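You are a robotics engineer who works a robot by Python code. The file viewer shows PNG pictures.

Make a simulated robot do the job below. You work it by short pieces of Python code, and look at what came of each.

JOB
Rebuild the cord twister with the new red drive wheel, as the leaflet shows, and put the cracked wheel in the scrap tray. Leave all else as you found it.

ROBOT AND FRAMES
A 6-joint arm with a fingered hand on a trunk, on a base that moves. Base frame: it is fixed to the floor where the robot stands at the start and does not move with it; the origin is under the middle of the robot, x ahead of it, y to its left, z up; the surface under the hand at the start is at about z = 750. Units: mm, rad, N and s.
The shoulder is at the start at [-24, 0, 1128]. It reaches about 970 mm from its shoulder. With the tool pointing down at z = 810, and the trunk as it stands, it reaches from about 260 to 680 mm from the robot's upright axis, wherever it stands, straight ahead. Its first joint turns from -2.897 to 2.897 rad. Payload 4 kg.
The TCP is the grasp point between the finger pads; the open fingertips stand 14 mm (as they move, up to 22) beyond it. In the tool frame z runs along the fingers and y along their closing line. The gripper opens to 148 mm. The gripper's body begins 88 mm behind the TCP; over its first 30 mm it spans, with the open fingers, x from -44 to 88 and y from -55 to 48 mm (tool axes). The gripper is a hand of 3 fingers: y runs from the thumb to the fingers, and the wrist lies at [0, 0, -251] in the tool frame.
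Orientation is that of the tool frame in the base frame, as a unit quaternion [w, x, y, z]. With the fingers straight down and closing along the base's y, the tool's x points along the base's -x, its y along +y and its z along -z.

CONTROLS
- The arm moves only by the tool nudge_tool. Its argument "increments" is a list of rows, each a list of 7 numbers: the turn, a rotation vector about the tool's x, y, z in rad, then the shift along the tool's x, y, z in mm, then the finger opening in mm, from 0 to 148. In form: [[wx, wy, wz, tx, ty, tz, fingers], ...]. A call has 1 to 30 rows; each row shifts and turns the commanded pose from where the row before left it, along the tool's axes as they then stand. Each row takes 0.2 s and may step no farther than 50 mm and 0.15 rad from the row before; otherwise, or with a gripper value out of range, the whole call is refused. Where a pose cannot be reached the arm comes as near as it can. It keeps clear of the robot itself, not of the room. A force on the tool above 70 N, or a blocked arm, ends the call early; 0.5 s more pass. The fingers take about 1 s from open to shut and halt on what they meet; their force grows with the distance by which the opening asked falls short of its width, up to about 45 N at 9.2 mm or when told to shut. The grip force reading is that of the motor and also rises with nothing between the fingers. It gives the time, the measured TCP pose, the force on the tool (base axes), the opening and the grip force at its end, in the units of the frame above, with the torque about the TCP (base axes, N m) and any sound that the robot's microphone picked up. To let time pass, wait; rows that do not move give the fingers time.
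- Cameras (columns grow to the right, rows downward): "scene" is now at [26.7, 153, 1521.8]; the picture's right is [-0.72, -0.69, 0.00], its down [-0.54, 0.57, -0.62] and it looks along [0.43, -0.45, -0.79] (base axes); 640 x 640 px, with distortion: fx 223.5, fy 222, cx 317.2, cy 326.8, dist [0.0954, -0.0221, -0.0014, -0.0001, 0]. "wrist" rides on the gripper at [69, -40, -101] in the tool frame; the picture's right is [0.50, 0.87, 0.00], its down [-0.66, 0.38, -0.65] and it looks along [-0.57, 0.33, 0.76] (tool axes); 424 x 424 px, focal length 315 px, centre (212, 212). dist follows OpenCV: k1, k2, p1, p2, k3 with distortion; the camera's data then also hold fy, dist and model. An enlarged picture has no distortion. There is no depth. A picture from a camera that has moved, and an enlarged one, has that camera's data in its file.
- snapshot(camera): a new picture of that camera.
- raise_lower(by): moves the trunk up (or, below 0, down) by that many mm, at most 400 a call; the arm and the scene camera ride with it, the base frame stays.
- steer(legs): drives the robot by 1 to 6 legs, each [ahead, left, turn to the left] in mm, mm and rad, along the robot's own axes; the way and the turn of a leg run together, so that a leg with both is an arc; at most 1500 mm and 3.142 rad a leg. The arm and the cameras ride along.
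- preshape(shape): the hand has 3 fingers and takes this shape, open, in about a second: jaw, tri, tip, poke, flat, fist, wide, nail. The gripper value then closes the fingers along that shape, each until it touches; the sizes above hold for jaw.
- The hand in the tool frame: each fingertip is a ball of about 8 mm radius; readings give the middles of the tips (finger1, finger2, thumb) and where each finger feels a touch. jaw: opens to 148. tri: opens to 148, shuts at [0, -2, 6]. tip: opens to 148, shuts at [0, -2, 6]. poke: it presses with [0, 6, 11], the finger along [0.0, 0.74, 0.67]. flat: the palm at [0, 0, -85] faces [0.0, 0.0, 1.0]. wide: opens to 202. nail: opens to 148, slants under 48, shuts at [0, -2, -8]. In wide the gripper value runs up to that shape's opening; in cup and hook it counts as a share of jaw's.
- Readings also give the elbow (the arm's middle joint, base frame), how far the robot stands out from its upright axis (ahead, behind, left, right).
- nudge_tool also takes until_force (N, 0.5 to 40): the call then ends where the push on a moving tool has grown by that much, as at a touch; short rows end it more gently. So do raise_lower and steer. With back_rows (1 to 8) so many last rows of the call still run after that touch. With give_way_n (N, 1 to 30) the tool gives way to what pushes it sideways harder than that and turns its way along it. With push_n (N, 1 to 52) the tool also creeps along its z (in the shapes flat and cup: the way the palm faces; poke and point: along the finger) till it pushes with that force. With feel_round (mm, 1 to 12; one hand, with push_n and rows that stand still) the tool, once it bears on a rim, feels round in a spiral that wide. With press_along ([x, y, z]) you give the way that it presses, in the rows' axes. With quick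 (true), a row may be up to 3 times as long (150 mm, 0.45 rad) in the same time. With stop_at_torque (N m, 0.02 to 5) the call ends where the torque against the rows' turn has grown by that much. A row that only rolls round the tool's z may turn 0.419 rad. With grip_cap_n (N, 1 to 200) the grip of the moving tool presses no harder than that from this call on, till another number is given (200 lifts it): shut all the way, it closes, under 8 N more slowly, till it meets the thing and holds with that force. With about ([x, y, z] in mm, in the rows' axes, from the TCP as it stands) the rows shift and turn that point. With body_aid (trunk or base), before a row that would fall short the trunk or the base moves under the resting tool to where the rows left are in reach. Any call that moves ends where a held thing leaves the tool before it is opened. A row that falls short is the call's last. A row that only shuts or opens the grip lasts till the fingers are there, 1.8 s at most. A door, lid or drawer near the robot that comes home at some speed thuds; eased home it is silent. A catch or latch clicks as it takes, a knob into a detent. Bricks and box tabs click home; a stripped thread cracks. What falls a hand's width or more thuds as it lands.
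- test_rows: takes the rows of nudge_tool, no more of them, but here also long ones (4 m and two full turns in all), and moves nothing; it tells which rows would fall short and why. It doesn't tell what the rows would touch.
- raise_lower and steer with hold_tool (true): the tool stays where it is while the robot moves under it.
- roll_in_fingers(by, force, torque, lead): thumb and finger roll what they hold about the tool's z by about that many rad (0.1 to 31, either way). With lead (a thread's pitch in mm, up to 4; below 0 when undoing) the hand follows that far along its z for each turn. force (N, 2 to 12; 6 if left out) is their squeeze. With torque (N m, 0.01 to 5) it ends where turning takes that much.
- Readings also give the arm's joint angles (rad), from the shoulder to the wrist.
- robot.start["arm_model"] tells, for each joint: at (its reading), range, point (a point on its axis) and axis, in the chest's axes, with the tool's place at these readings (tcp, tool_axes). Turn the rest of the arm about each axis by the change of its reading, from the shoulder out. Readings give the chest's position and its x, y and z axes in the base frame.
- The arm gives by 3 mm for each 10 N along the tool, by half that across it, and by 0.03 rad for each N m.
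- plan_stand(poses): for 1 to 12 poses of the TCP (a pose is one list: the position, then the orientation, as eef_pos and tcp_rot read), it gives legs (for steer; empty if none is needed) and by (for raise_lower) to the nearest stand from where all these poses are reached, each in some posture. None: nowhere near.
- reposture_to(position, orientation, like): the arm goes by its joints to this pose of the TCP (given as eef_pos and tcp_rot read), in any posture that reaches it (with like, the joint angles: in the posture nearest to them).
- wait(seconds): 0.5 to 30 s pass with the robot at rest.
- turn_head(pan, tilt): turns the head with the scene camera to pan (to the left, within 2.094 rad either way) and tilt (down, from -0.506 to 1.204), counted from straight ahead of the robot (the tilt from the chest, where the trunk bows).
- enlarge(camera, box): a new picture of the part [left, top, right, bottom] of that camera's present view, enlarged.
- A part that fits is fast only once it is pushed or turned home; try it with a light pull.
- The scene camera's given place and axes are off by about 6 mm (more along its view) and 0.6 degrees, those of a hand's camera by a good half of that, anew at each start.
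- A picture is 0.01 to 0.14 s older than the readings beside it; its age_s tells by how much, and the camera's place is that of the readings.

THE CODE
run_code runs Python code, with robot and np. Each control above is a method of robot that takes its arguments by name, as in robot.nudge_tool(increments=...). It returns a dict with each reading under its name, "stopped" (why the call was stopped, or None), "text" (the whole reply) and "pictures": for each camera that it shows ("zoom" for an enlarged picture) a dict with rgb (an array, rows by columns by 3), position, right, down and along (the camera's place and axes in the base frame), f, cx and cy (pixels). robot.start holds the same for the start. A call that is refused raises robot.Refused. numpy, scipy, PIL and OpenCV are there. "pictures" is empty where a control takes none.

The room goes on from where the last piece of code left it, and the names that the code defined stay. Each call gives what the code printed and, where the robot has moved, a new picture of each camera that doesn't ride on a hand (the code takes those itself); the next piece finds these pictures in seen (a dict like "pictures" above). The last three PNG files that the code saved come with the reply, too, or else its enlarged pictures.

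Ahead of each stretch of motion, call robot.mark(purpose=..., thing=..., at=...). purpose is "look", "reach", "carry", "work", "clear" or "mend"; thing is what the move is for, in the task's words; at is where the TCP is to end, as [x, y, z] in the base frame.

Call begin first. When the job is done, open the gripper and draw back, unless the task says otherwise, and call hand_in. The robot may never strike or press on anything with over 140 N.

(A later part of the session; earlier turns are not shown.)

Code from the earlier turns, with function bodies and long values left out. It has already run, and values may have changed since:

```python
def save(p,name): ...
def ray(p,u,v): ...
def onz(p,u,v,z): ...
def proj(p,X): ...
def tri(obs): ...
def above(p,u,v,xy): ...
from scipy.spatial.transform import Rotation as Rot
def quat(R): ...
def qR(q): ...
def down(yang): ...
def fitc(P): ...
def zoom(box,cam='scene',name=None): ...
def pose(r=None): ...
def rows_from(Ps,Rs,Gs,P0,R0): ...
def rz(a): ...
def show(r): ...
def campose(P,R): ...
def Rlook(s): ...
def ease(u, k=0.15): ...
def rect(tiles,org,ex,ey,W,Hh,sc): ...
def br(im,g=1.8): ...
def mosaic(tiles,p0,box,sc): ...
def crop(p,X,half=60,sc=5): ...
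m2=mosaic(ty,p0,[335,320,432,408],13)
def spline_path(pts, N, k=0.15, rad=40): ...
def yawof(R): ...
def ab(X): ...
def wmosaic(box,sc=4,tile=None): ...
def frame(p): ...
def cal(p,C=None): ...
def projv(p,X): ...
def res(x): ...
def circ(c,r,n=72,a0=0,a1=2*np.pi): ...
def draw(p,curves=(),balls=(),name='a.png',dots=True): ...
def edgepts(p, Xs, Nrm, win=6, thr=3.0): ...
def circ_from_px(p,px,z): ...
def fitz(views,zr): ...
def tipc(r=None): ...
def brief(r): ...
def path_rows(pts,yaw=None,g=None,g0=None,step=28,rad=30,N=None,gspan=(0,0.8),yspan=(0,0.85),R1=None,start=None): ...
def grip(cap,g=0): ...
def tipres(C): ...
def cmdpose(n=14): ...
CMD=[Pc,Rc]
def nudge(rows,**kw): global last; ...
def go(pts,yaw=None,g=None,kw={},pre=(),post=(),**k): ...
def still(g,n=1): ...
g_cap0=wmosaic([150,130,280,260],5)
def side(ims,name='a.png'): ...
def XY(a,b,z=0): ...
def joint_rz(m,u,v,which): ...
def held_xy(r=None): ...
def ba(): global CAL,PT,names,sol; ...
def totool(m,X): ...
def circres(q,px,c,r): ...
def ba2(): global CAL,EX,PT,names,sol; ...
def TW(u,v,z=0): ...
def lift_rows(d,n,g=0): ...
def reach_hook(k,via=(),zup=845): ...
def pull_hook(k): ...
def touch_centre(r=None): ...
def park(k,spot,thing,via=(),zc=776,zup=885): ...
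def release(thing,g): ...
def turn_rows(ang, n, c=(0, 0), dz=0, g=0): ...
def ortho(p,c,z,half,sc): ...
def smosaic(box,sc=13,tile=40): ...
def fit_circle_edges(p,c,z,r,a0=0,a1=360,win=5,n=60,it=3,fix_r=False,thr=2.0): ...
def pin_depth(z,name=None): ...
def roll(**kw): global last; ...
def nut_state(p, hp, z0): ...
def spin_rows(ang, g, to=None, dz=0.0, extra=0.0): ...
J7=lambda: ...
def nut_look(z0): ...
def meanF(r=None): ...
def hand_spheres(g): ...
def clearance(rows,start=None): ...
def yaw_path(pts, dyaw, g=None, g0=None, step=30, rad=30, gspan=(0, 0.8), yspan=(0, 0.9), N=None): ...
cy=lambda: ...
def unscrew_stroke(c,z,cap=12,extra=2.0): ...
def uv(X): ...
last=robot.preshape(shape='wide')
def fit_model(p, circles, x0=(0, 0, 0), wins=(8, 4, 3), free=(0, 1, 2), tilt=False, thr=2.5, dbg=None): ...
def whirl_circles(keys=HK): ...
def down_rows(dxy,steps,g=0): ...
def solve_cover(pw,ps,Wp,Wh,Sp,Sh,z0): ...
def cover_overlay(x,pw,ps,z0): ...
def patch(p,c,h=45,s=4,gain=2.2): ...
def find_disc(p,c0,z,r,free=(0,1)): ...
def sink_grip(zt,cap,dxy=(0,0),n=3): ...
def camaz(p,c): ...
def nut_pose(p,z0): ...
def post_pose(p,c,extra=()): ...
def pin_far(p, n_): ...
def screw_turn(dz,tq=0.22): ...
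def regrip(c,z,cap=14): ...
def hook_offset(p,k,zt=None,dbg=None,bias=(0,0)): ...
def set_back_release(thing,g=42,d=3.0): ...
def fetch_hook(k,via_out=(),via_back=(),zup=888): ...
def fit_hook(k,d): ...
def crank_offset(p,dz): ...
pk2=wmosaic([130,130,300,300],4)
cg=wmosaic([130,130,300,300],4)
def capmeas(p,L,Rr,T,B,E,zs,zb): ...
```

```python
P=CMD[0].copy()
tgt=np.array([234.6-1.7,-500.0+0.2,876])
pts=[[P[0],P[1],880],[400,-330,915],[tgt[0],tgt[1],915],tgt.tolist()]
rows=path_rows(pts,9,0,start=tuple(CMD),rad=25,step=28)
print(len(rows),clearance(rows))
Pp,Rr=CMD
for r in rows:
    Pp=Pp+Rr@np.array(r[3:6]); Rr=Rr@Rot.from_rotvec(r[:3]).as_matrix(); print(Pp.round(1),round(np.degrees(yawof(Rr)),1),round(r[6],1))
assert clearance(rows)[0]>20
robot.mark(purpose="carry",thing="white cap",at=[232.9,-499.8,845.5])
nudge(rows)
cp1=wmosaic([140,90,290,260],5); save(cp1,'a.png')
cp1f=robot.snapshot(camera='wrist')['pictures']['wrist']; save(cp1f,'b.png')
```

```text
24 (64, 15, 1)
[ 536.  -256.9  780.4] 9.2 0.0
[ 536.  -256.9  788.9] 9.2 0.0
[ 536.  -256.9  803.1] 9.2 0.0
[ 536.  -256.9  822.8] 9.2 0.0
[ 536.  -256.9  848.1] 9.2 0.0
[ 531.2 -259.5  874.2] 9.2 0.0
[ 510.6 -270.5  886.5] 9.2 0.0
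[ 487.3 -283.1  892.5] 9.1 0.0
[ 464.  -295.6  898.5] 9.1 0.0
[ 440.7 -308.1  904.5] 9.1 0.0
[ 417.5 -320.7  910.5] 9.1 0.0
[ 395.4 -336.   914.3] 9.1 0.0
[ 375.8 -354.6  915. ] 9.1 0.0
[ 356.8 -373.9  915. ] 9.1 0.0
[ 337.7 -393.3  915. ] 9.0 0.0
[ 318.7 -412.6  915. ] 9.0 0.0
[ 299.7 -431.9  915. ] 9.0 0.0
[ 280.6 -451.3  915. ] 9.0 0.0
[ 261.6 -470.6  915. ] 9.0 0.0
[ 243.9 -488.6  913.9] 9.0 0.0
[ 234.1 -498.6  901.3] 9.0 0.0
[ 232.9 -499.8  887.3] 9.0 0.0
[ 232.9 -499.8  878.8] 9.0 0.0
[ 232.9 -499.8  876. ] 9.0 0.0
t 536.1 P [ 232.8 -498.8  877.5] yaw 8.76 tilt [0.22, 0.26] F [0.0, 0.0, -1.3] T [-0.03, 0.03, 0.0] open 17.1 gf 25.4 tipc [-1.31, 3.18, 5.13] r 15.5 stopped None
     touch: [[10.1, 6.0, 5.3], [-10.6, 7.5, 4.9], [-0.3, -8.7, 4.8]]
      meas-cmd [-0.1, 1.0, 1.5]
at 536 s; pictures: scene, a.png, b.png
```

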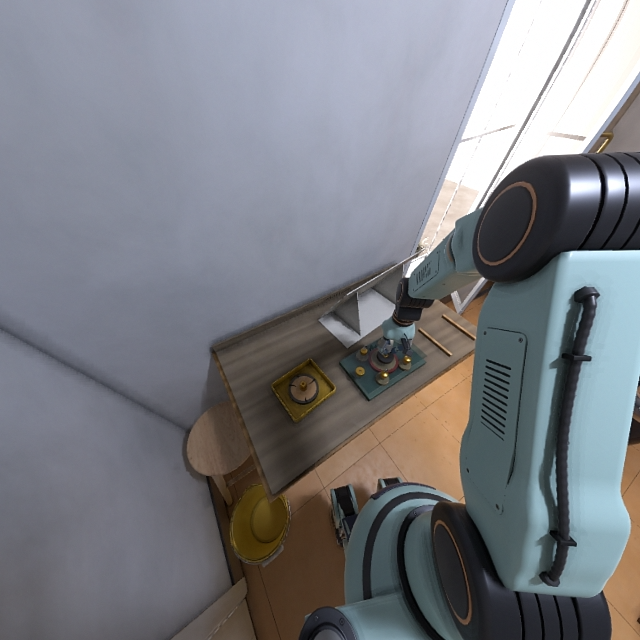

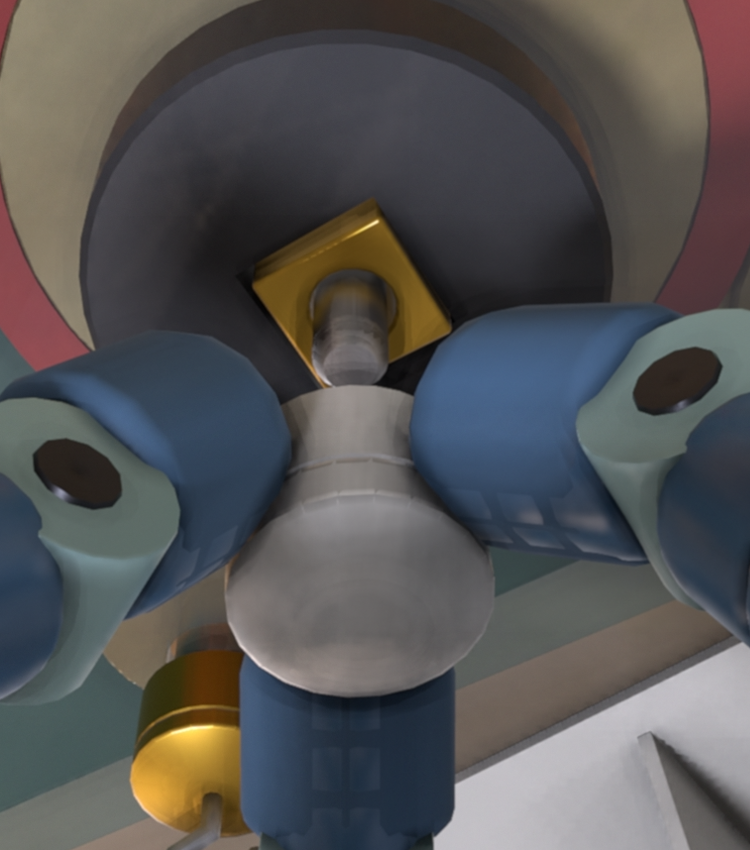

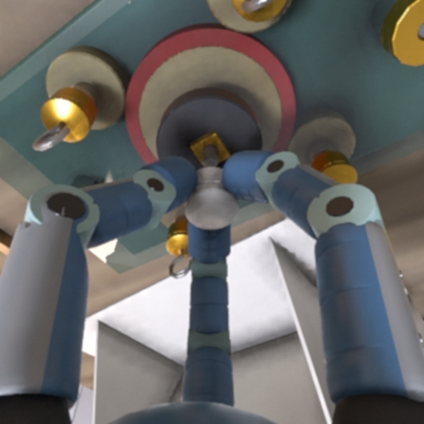

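```python
q=cal(cp1)
print('axle top',onz(q,350,366,841.5),'bore',onz(q,353.5,309,829.5), 'sq',(onz(q,253,283,829.5)+onz(q,452,328,829.5))/2)
z=pose()[0][2]
capmeas(cp1,(226,597),(494,597),(360,500),(360,696),(355,385),(z-1.3,z-0.3,z+0.7),z-15.4)
print(touch_centre(), pose()[0])
print(find_disc(cp1,(234.6,-500),841.5,2.7))
```

```text
axle top [ 234.04 -499.91  841.5 ] bore [ 234.55 -499.99  829.5 ] sq [ 234.31 -499.68  829.5 ]
876.2 [ 235.5 -500.3  876.2] 22.8 [ 236.  -500.8  876.2] 22.0
877.2 [ 235.  -499.6  877.2] 22.6 [ 235.4 -500.2  877.2] 21.8
878.2 [ 234.5 -498.9  878.2] 22.4 [ 234.9 -499.5  878.2] 21.6
bottom centre [ 234.6 -499.9]
[ 235.39 -498.95  872.51] [ 232.8 -498.8  877.5]
(array([ 233.99, -499.61,  841.5 ]), 0.38, 0.87)
at 536 s; pictures: none, as the robot has not moved
```

```python
robot.mark(purpose="work",thing="white cap",at=[232.3,-498.8,845.3])
nudge(down_rows((-0.5,0.2),[4,5,5,4,3,2.5,2.5,2,2,1.5,1.5,1,1]),until_force=7)
print(last['text'])
cp2=wmosaic([140,90,290,260],5); save(cp2,'a.png')
```

```text
t 539.0 P [ 232.6 -499.   846.2] yaw 8.76 tilt [0.22, 0.26] F [0.6, 0.1, 1.4] T [0.0, 0.02, -0.02] open 17.4 gf 25.0 tipc [-0.83, 3.5, 4.67] r 15.8 stopped stopped in row 12: the force on the tool changed by as much as was asked; the commanded pose now lies on the row's line, as far along as the tool got
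     touch: [[9.5, 6.5, 5.4], [-10.8, 8.1, 5.4], [-0.2, -8.5, 5.5]]
     stopped in row 12: the force on the tool changed by as much as was asked; the commanded pose now lies on the row's line, as far along as the tool got
      meas-cmd [0.8, 0.4, 0.5]
t: 539.0
eef_pos: [232.6, -499.0, 846.2]
tcp_rot: [0.0, 0.651, 0.759, 0.003]
wrist_force: [0.6, 0.1, 1.4]
torque: [0.0, 0.02, -0.02]
opening: 17.4
gripper_force: 25.0
shape: wide
fingertips: [[14.1, 8.7, 4.4], [-15.2, 10.1, 4.4], [-0.1, -12.3, 5.2]]
touch: [[9.5, 6.5, 5.4], [-10.8, 8.1, 5.4], [-0.2, -8.5, 5.5]]
joint angles: [0.216, 0.585, 0.0, 1.951, 0.066, 0.482, -1.208]
elbow: [135.4, -334.3, 1386.2]
joints allow a turn about the tool's z of: [4.189, -1.745]
trunk travel left (down, up): [-278.0, 39.0]
robot x, y, heading: [-3.4, -123.9, -0.778]
stands out: [492.0, 276.0, 345.0, 260.0]
chest position: [-41.8, -86.3, 1132.5]
chest axes: [[0.7046, -0.6977, -0.1294], [0.7037, 0.7105, 0.0], [0.092, -0.0911, 0.9916]]
head pan, tilt: [-0.152, 0.902]
stopped in row 12: the force on the tool changed by as much as was asked; the commanded pose now lies on the row's line, as far along as the tool got
at 539 s; pictures: scene, a.png
```

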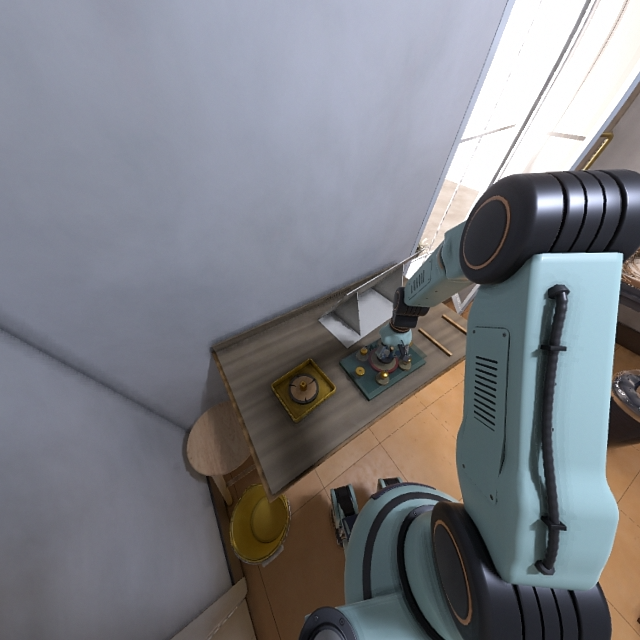

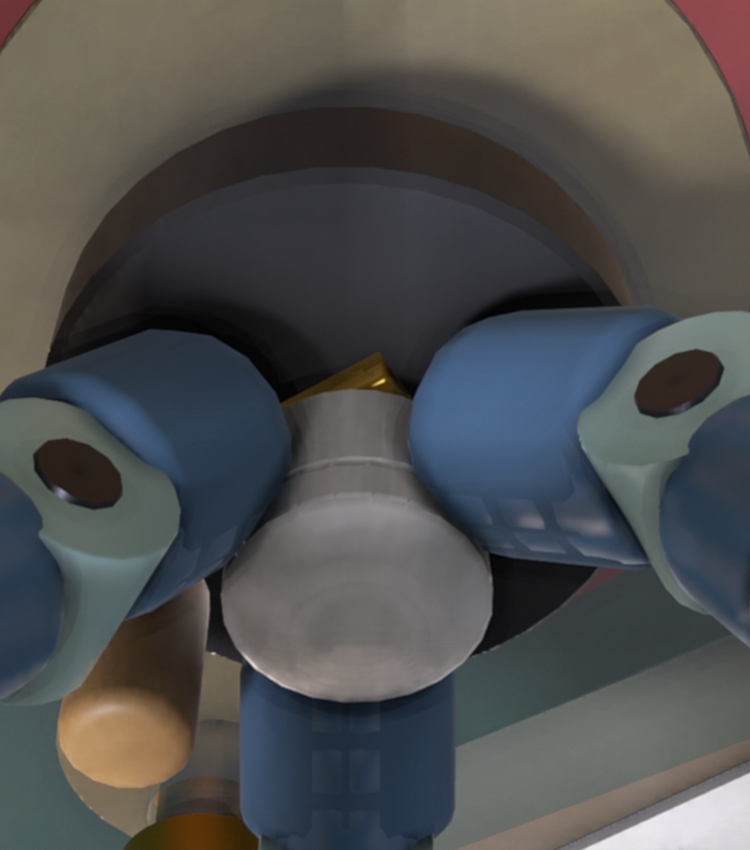

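```python
robot.mark(purpose="work",thing="white cap",at=[232.6,-499.0,844.3])
nudge(down_rows((0,0),[1.5,1.5,1.2,1.2,1,1,1]),until_force=18)
print(last['text'])
cp3=wmosaic([140,90,290,260],5); save(cp3,'a.png')
```

```text
t 540.5 P [ 233.2 -499.1  844.5] yaw 8.76 tilt [0.16, 0.01] F [0.5, 1.6, 16.1] T [0.05, -0.02, 0.0] open 17.6 gf 25.2 tipc [-0.5, 1.76, 5.17] r 16.2 stopped None
     touch: [[9.4, 5.9, 5.2], [-11.3, 9.0, 5.1], [-0.7, -8.6, 4.3]]
     heard: snap
      meas-cmd [0.8, -0.1, 6.6]
t: 540.5
eef_pos: [233.2, -499.1, 844.5]
tcp_rot: [0.001, 0.651, 0.759, 0.001]
wrist_force: [0.5, 1.6, 16.1]
torque: [0.05, -0.02, 0.0]
opening: 17.6
gripper_force: 25.2
shape: wide
fingertips: [[14.1, 8.7, 4.4], [-14.9, 9.1, 6.0], [-0.2, -14.4, 5.1]]
touch: [[9.4, 5.9, 5.2], [-11.3, 9.0, 5.1], [-0.7, -8.6, 4.3]]
joint angles: [0.218, 0.592, 0.0, 1.95, 0.068, 0.475, -1.21]
elbow: [138.3, -338.3, 1382.5]
joints allow a turn about the tool's z of: [4.189, -1.745]
trunk travel left (down, up): [-278.0, 39.0]
robot x, y, heading: [-3.4, -123.9, -0.778]
stands out: [492.0, 277.0, 345.0, 260.0]
chest position: [-42.1, -86.8, 1131.4]
chest axes: [[0.7046, -0.6979, -0.1285], [0.7037, 0.7105, -0.0002], [0.0914, -0.0903, 0.9917]]
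head pan, tilt: [-0.152, 0.902]
heard: snap
at 541 s; pictures: scene, a.png
```

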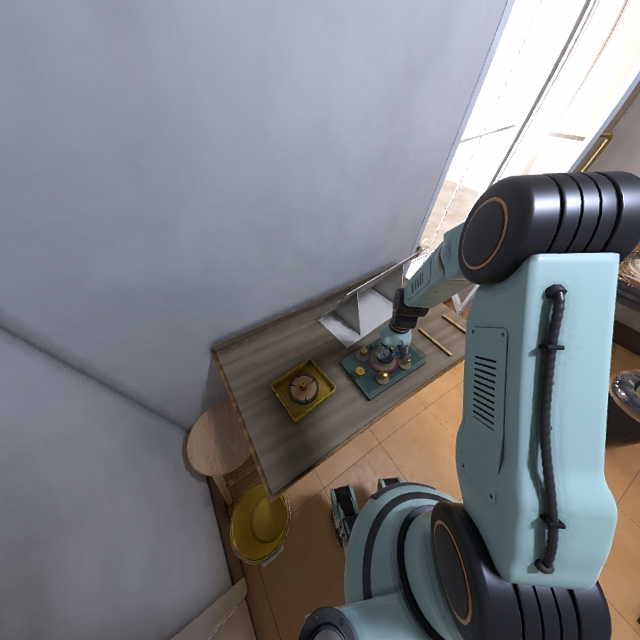

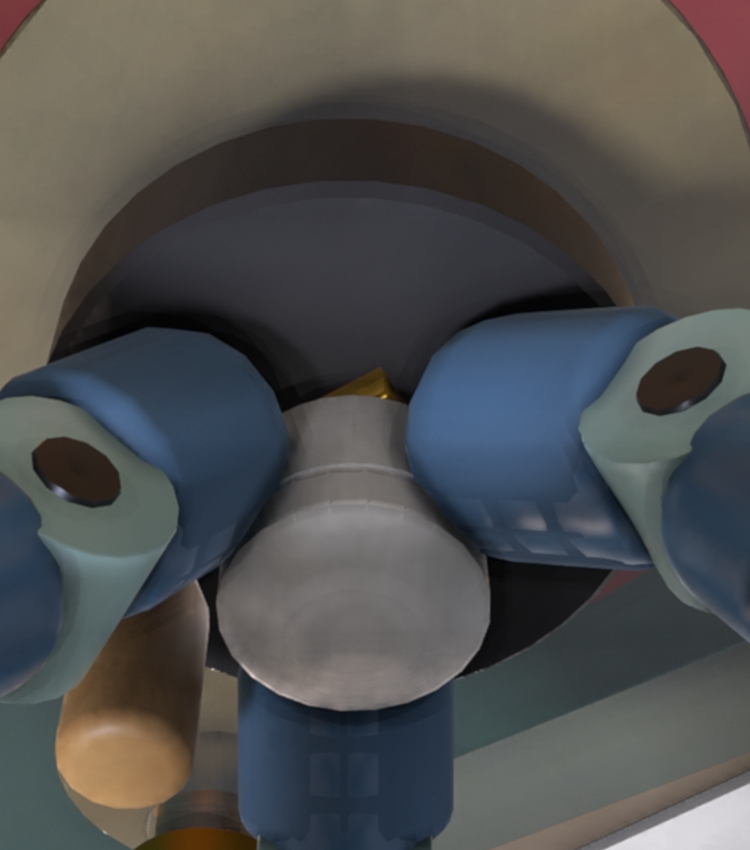

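```python
robot.mark(purpose="work",thing="white cap",at=[233.0,-499.1,845.5])
nudge([[0,0,0,0,0,-d,0] for d in (3,2.5,1.8,1.2)]+still(0,3))
print(last['text'])
cp4=wmosaic([140,90,290,260],5); save(cp4,'a.png')
```

```text
t 542.0 P [ 232.  -499.8  845.9] yaw 8.76 tilt [-0.01, 0.16] F [-0.2, -0.5, -2.0] T [0.0, 0.01, -0.05] open 17.7 gf 25.2 tipc [-0.5, 1.76, 5.17] r 16.2 stopped None
     mean force: [0.22, -0.09, -1.96]
     touch: [[9.8, 5.5, 3.9], [-11.4, 8.2, 5.4], [-0.6, -9.0, 4.7]]
      meas-cmd [-0.4, -0.8, -0.5]
t: 542.0
eef_pos: [232.0, -499.8, 845.9]
tcp_rot: [-0.001, 0.651, 0.759, 0.001]
wrist_force: [-0.2, -0.5, -2.0]
mean force: [0.22, -0.09, -1.96]
torque: [0.0, 0.01, -0.05]
opening: 17.7
gripper_force: 25.2
shape: wide
fingertips: [[14.1, 8.7, 4.4], [-14.9, 9.1, 6.0], [-0.2, -14.4, 5.1]]
touch: [[9.8, 5.5, 3.9], [-11.4, 8.2, 5.4], [-0.6, -9.0, 4.7]]
joint angles: [0.216, 0.588, 0.0, 1.951, 0.065, 0.478, -1.206]
elbow: [135.4, -334.4, 1385.1]
joints allow a turn about the tool's z of: [4.189, -1.745]
trunk travel left (down, up): [-278.0, 39.0]
robot x, y, heading: [-3.4, -123.9, -0.778]
stands out: [492.0, 276.0, 345.0, 260.0]
chest position: [-41.3, -87.3, 1131.2]
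chest axes: [[0.7045, -0.6977, -0.1296], [0.7037, 0.7105, 0.0], [0.0921, -0.0912, 0.9916]]
head pan, tilt: [-0.152, 0.902]
at 542 s; pictures: scene, a.png
```

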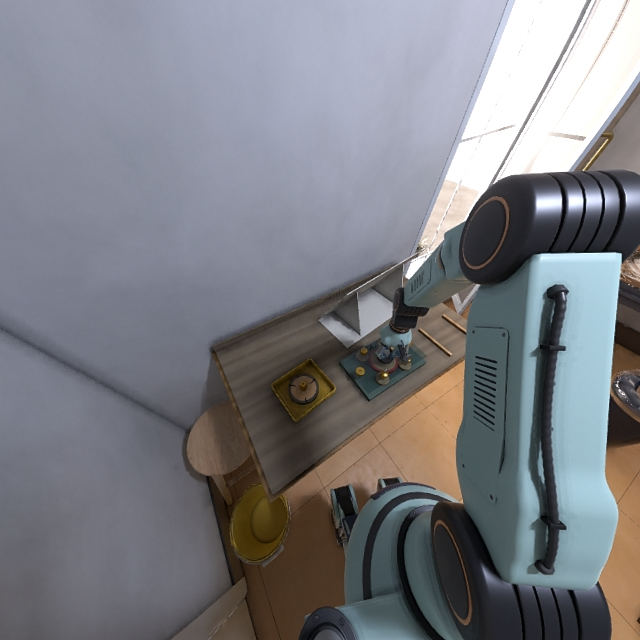

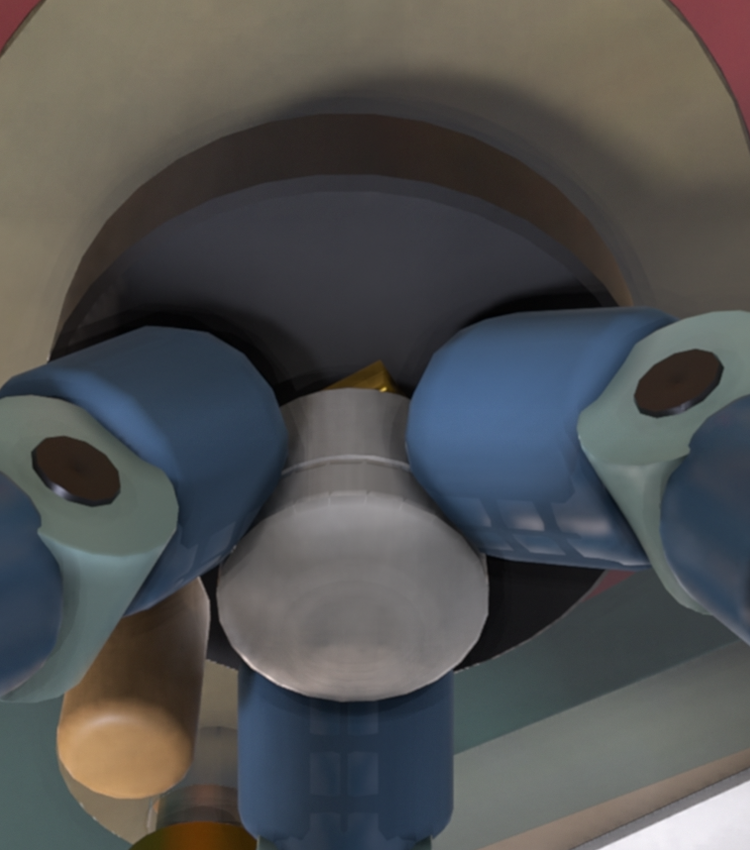

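```python
P=CMD[0].copy()
pts=[[P[0],P[1],915],[200,-490,975]]
rows=path_rows(pts,9,80,g0=38,start=tuple(CMD),rad=25,step=26,gspan=(0.45,1.0))
print(len(rows),clearance(rows))
assert clearance(rows)[0]>20
robot.mark(purpose="clear",thing="white cap",at=[200,-490,975])
nudge(still(38,1))
nudge(rows)
print(last['text'])
fin=smosaic([335,320,432,408],11); save(fin,'a.png')
save(m2,'b.png')
finw=wmosaic([40,0,380,260],3); save(finw,'c.png')
```

```text
7 (109, 0, 7)
t 543.0 P [ 232.6 -499.2  846.1] yaw 8.76 tilt [-0.02, 0.32] F [-0.3, 0.1, -0.3] T [0.0, 0.0, 0.01] open 39.5 gf 0.1 tipc [-1.13, 0.03, 5.43] r 27.0 stopped None
     mean force: [-0.01, -0.24, -0.86]
      meas-cmd [0.2, -0.2, -0.3]
t 544.8 P [ 199.9 -489.9  975.5] yaw 8.76 tilt [-0.01, 0.16] F [-0.3, 0.3, 0.7] T [-0.02, -0.02, 0.02] open 78.8 gf 0.1 tipc [-0.35, 0.3, 6.3] r 47.4 stopped None
      meas-cmd [-0.1, 0.1, 0.5]
t: 544.8
eef_pos: [199.9, -489.9, 975.5]
tcp_rot: [-0.001, 0.651, 0.759, 0.001]
wrist_force: [-0.3, 0.3, 0.7]
torque: [-0.02, -0.02, 0.02]
opening: 78.8
gripper_force: 0.1
shape: wide
fingertips: [[40.7, 24.0, 6.6], [-41.1, 24.5, 6.3], [-0.2, -47.1, 6.0]]
joint angles: [0.278, 0.276, 0.0, 2.011, 0.058, 0.733, -1.251]
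elbow: [79.5, -259.8, 1458.7]
joints allow a turn about the tool's z of: [4.189, -1.745]
trunk travel left (down, up): [-278.0, 39.0]
robot x, y, heading: [-3.3, -123.9, -0.778]
stands out: [479.0, 276.0, 345.0, 260.0]
chest position: [-41.4, -87.3, 1131.2]
chest axes: [[0.7046, -0.6977, -0.1295], [0.7037, 0.7105, 0.0], [0.092, -0.0912, 0.9916]]
head pan, tilt: [-0.152, 0.902]
at 545 s; pictures: scene, a.png, b.png, c.png
```

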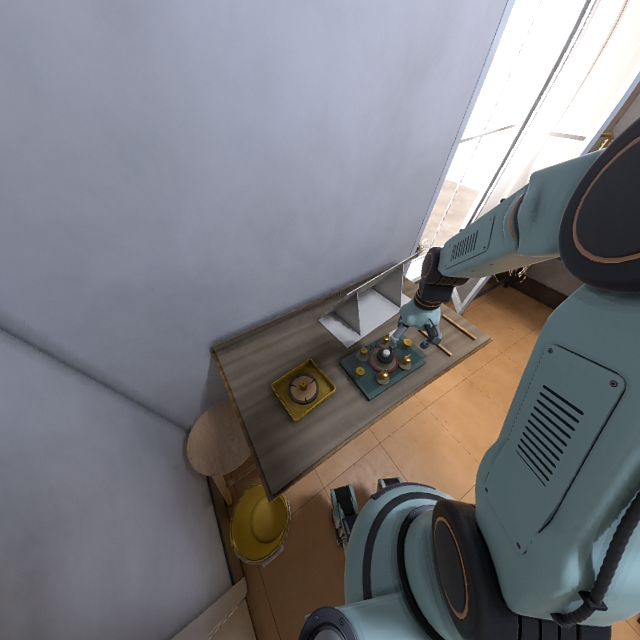

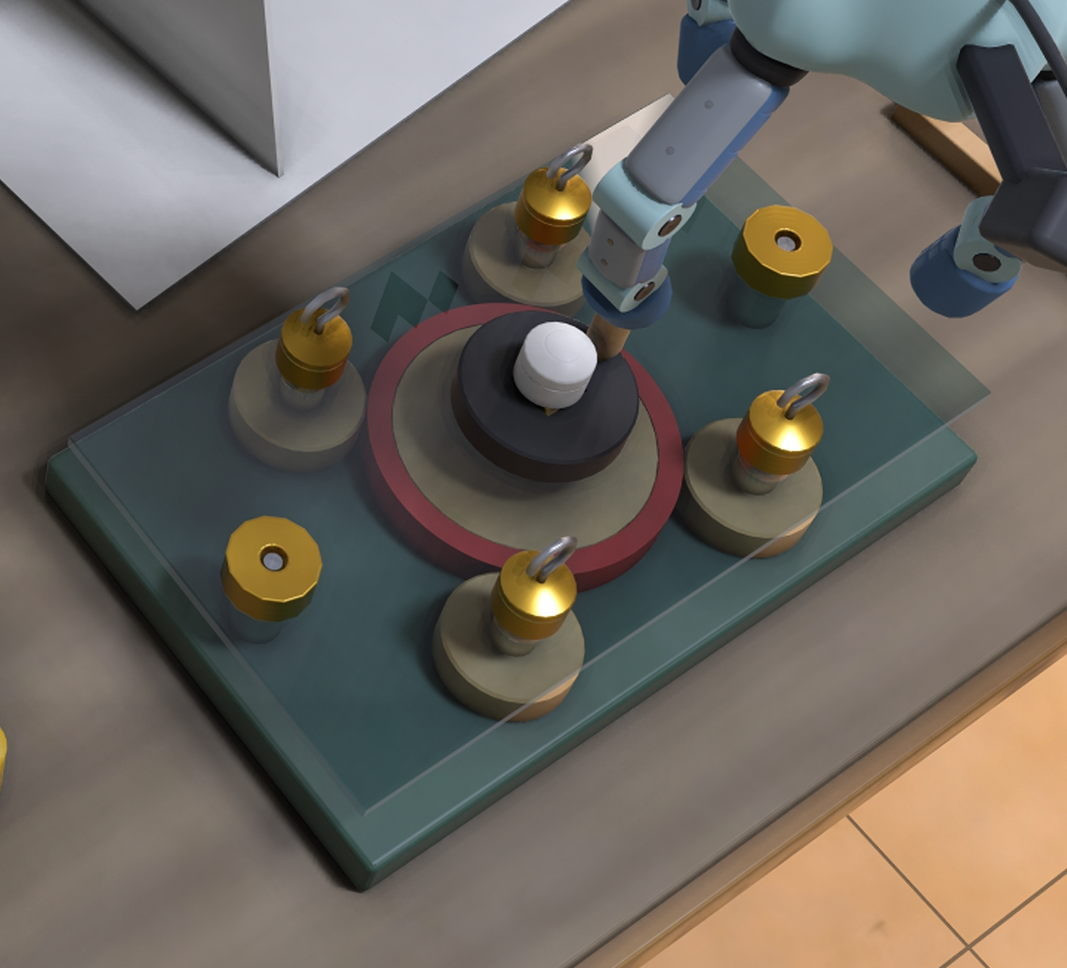

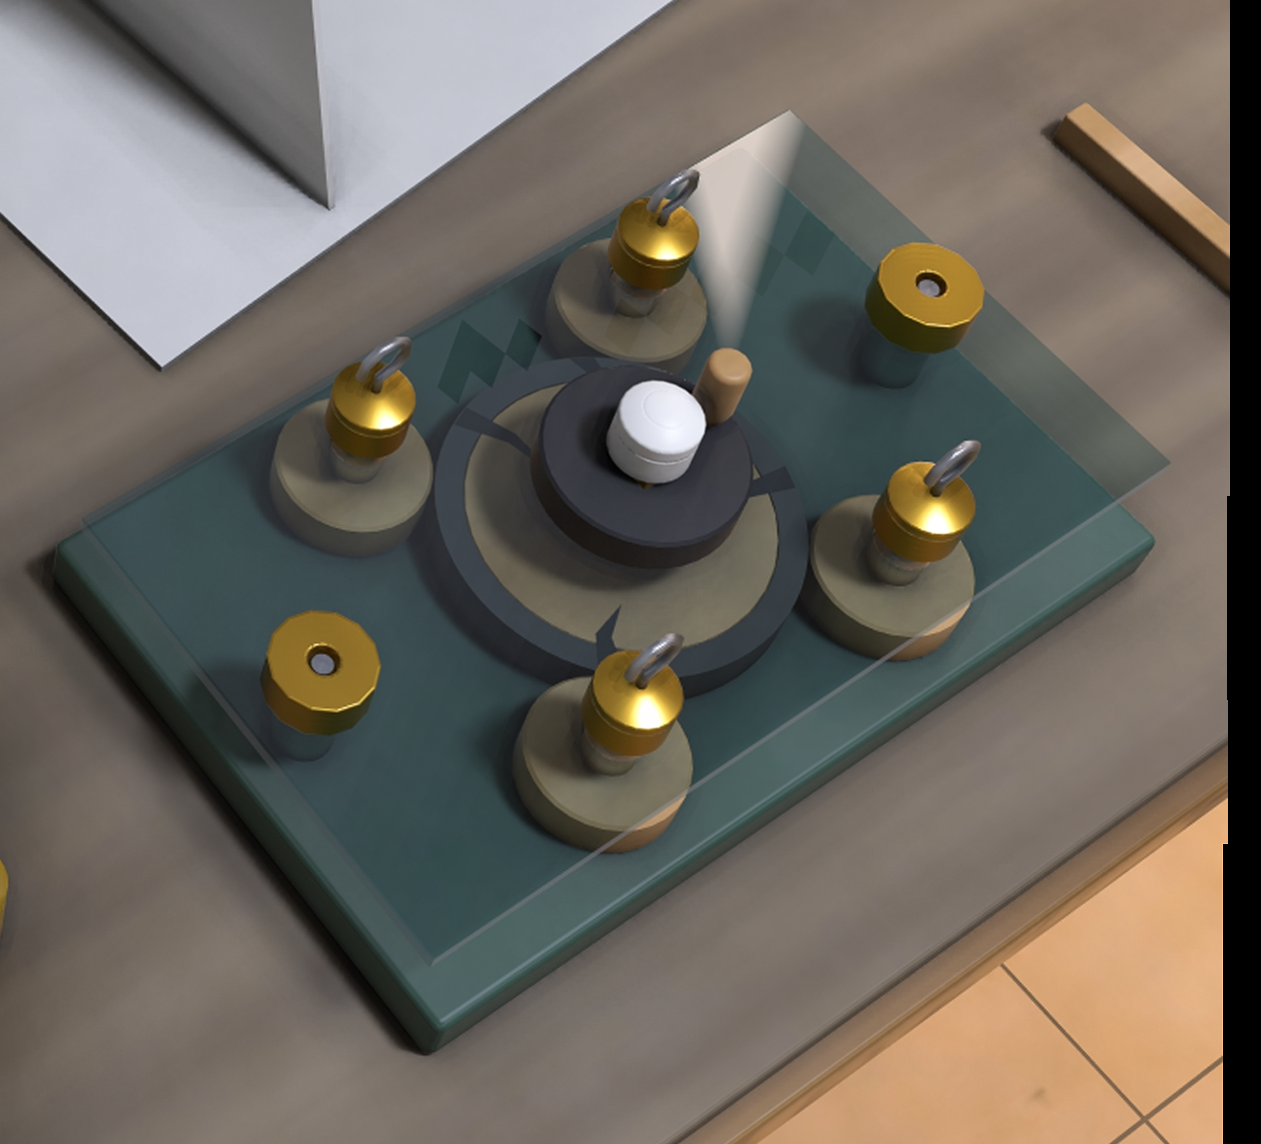

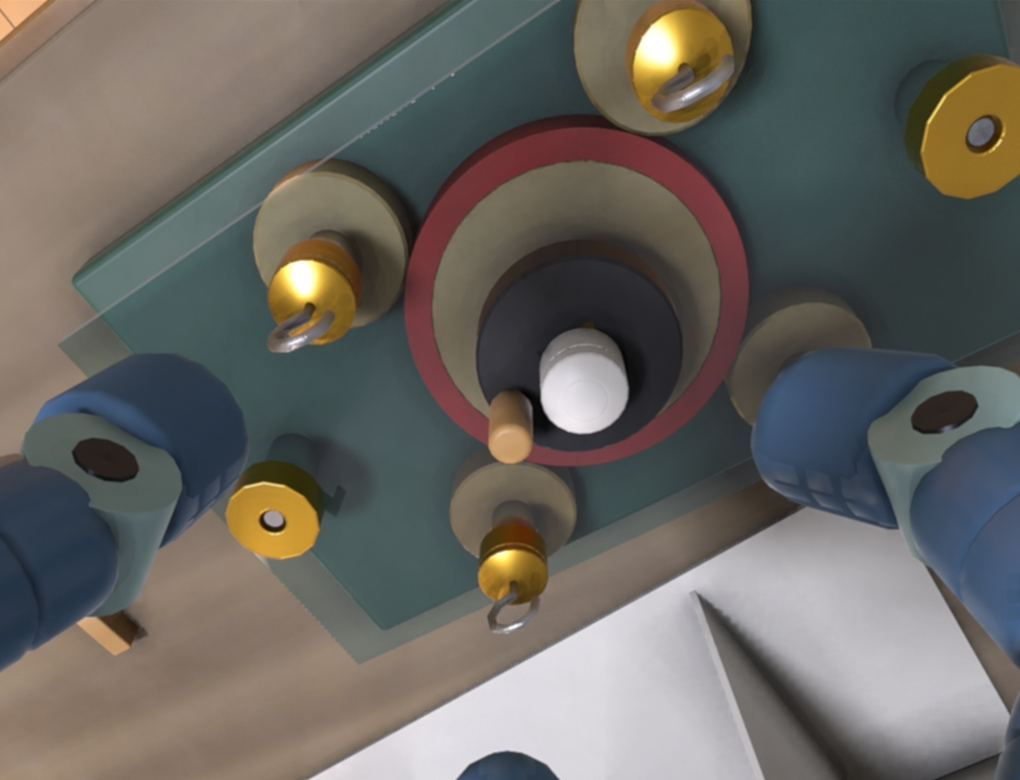

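```python
t=smosaic([255,345,345,430],9); save(t,'a.png')
w=smosaic([200,250,500,505],4); save(w,'b.png')
```

```text
at 545 s; pictures: a.png, b.png
```

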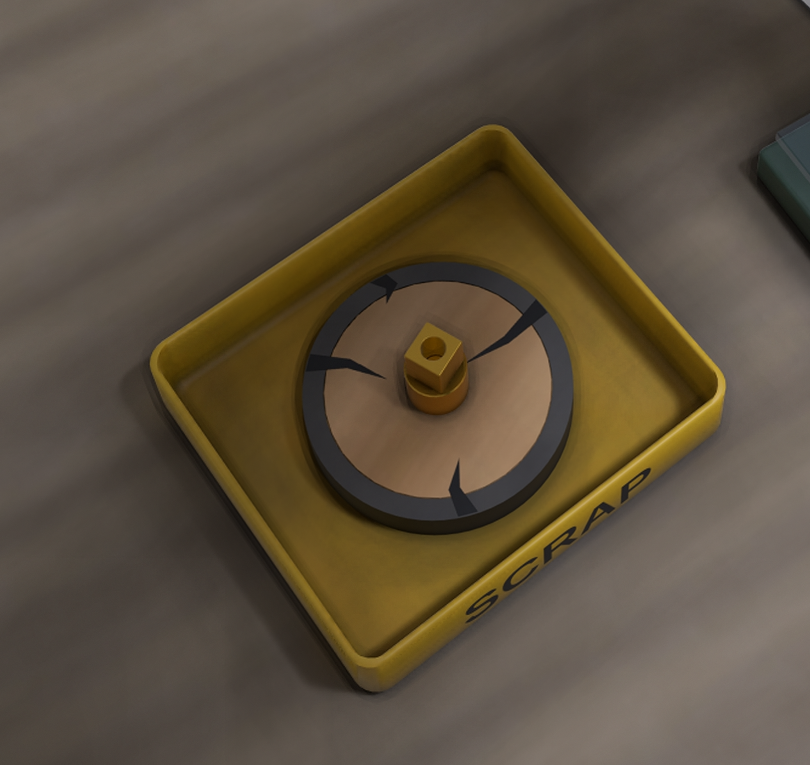

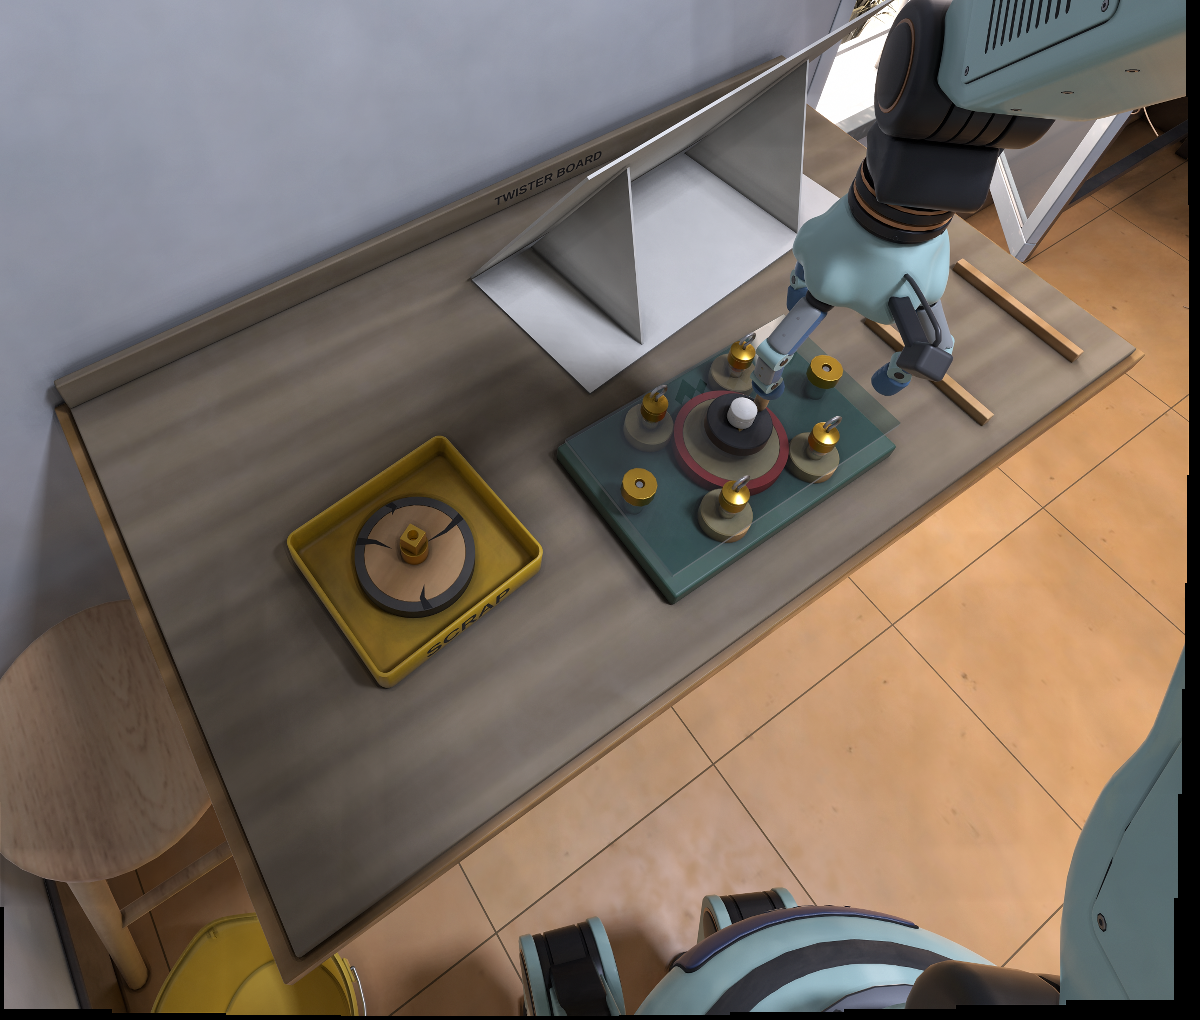

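Request:
hand_in()

```text
Handed in.
```

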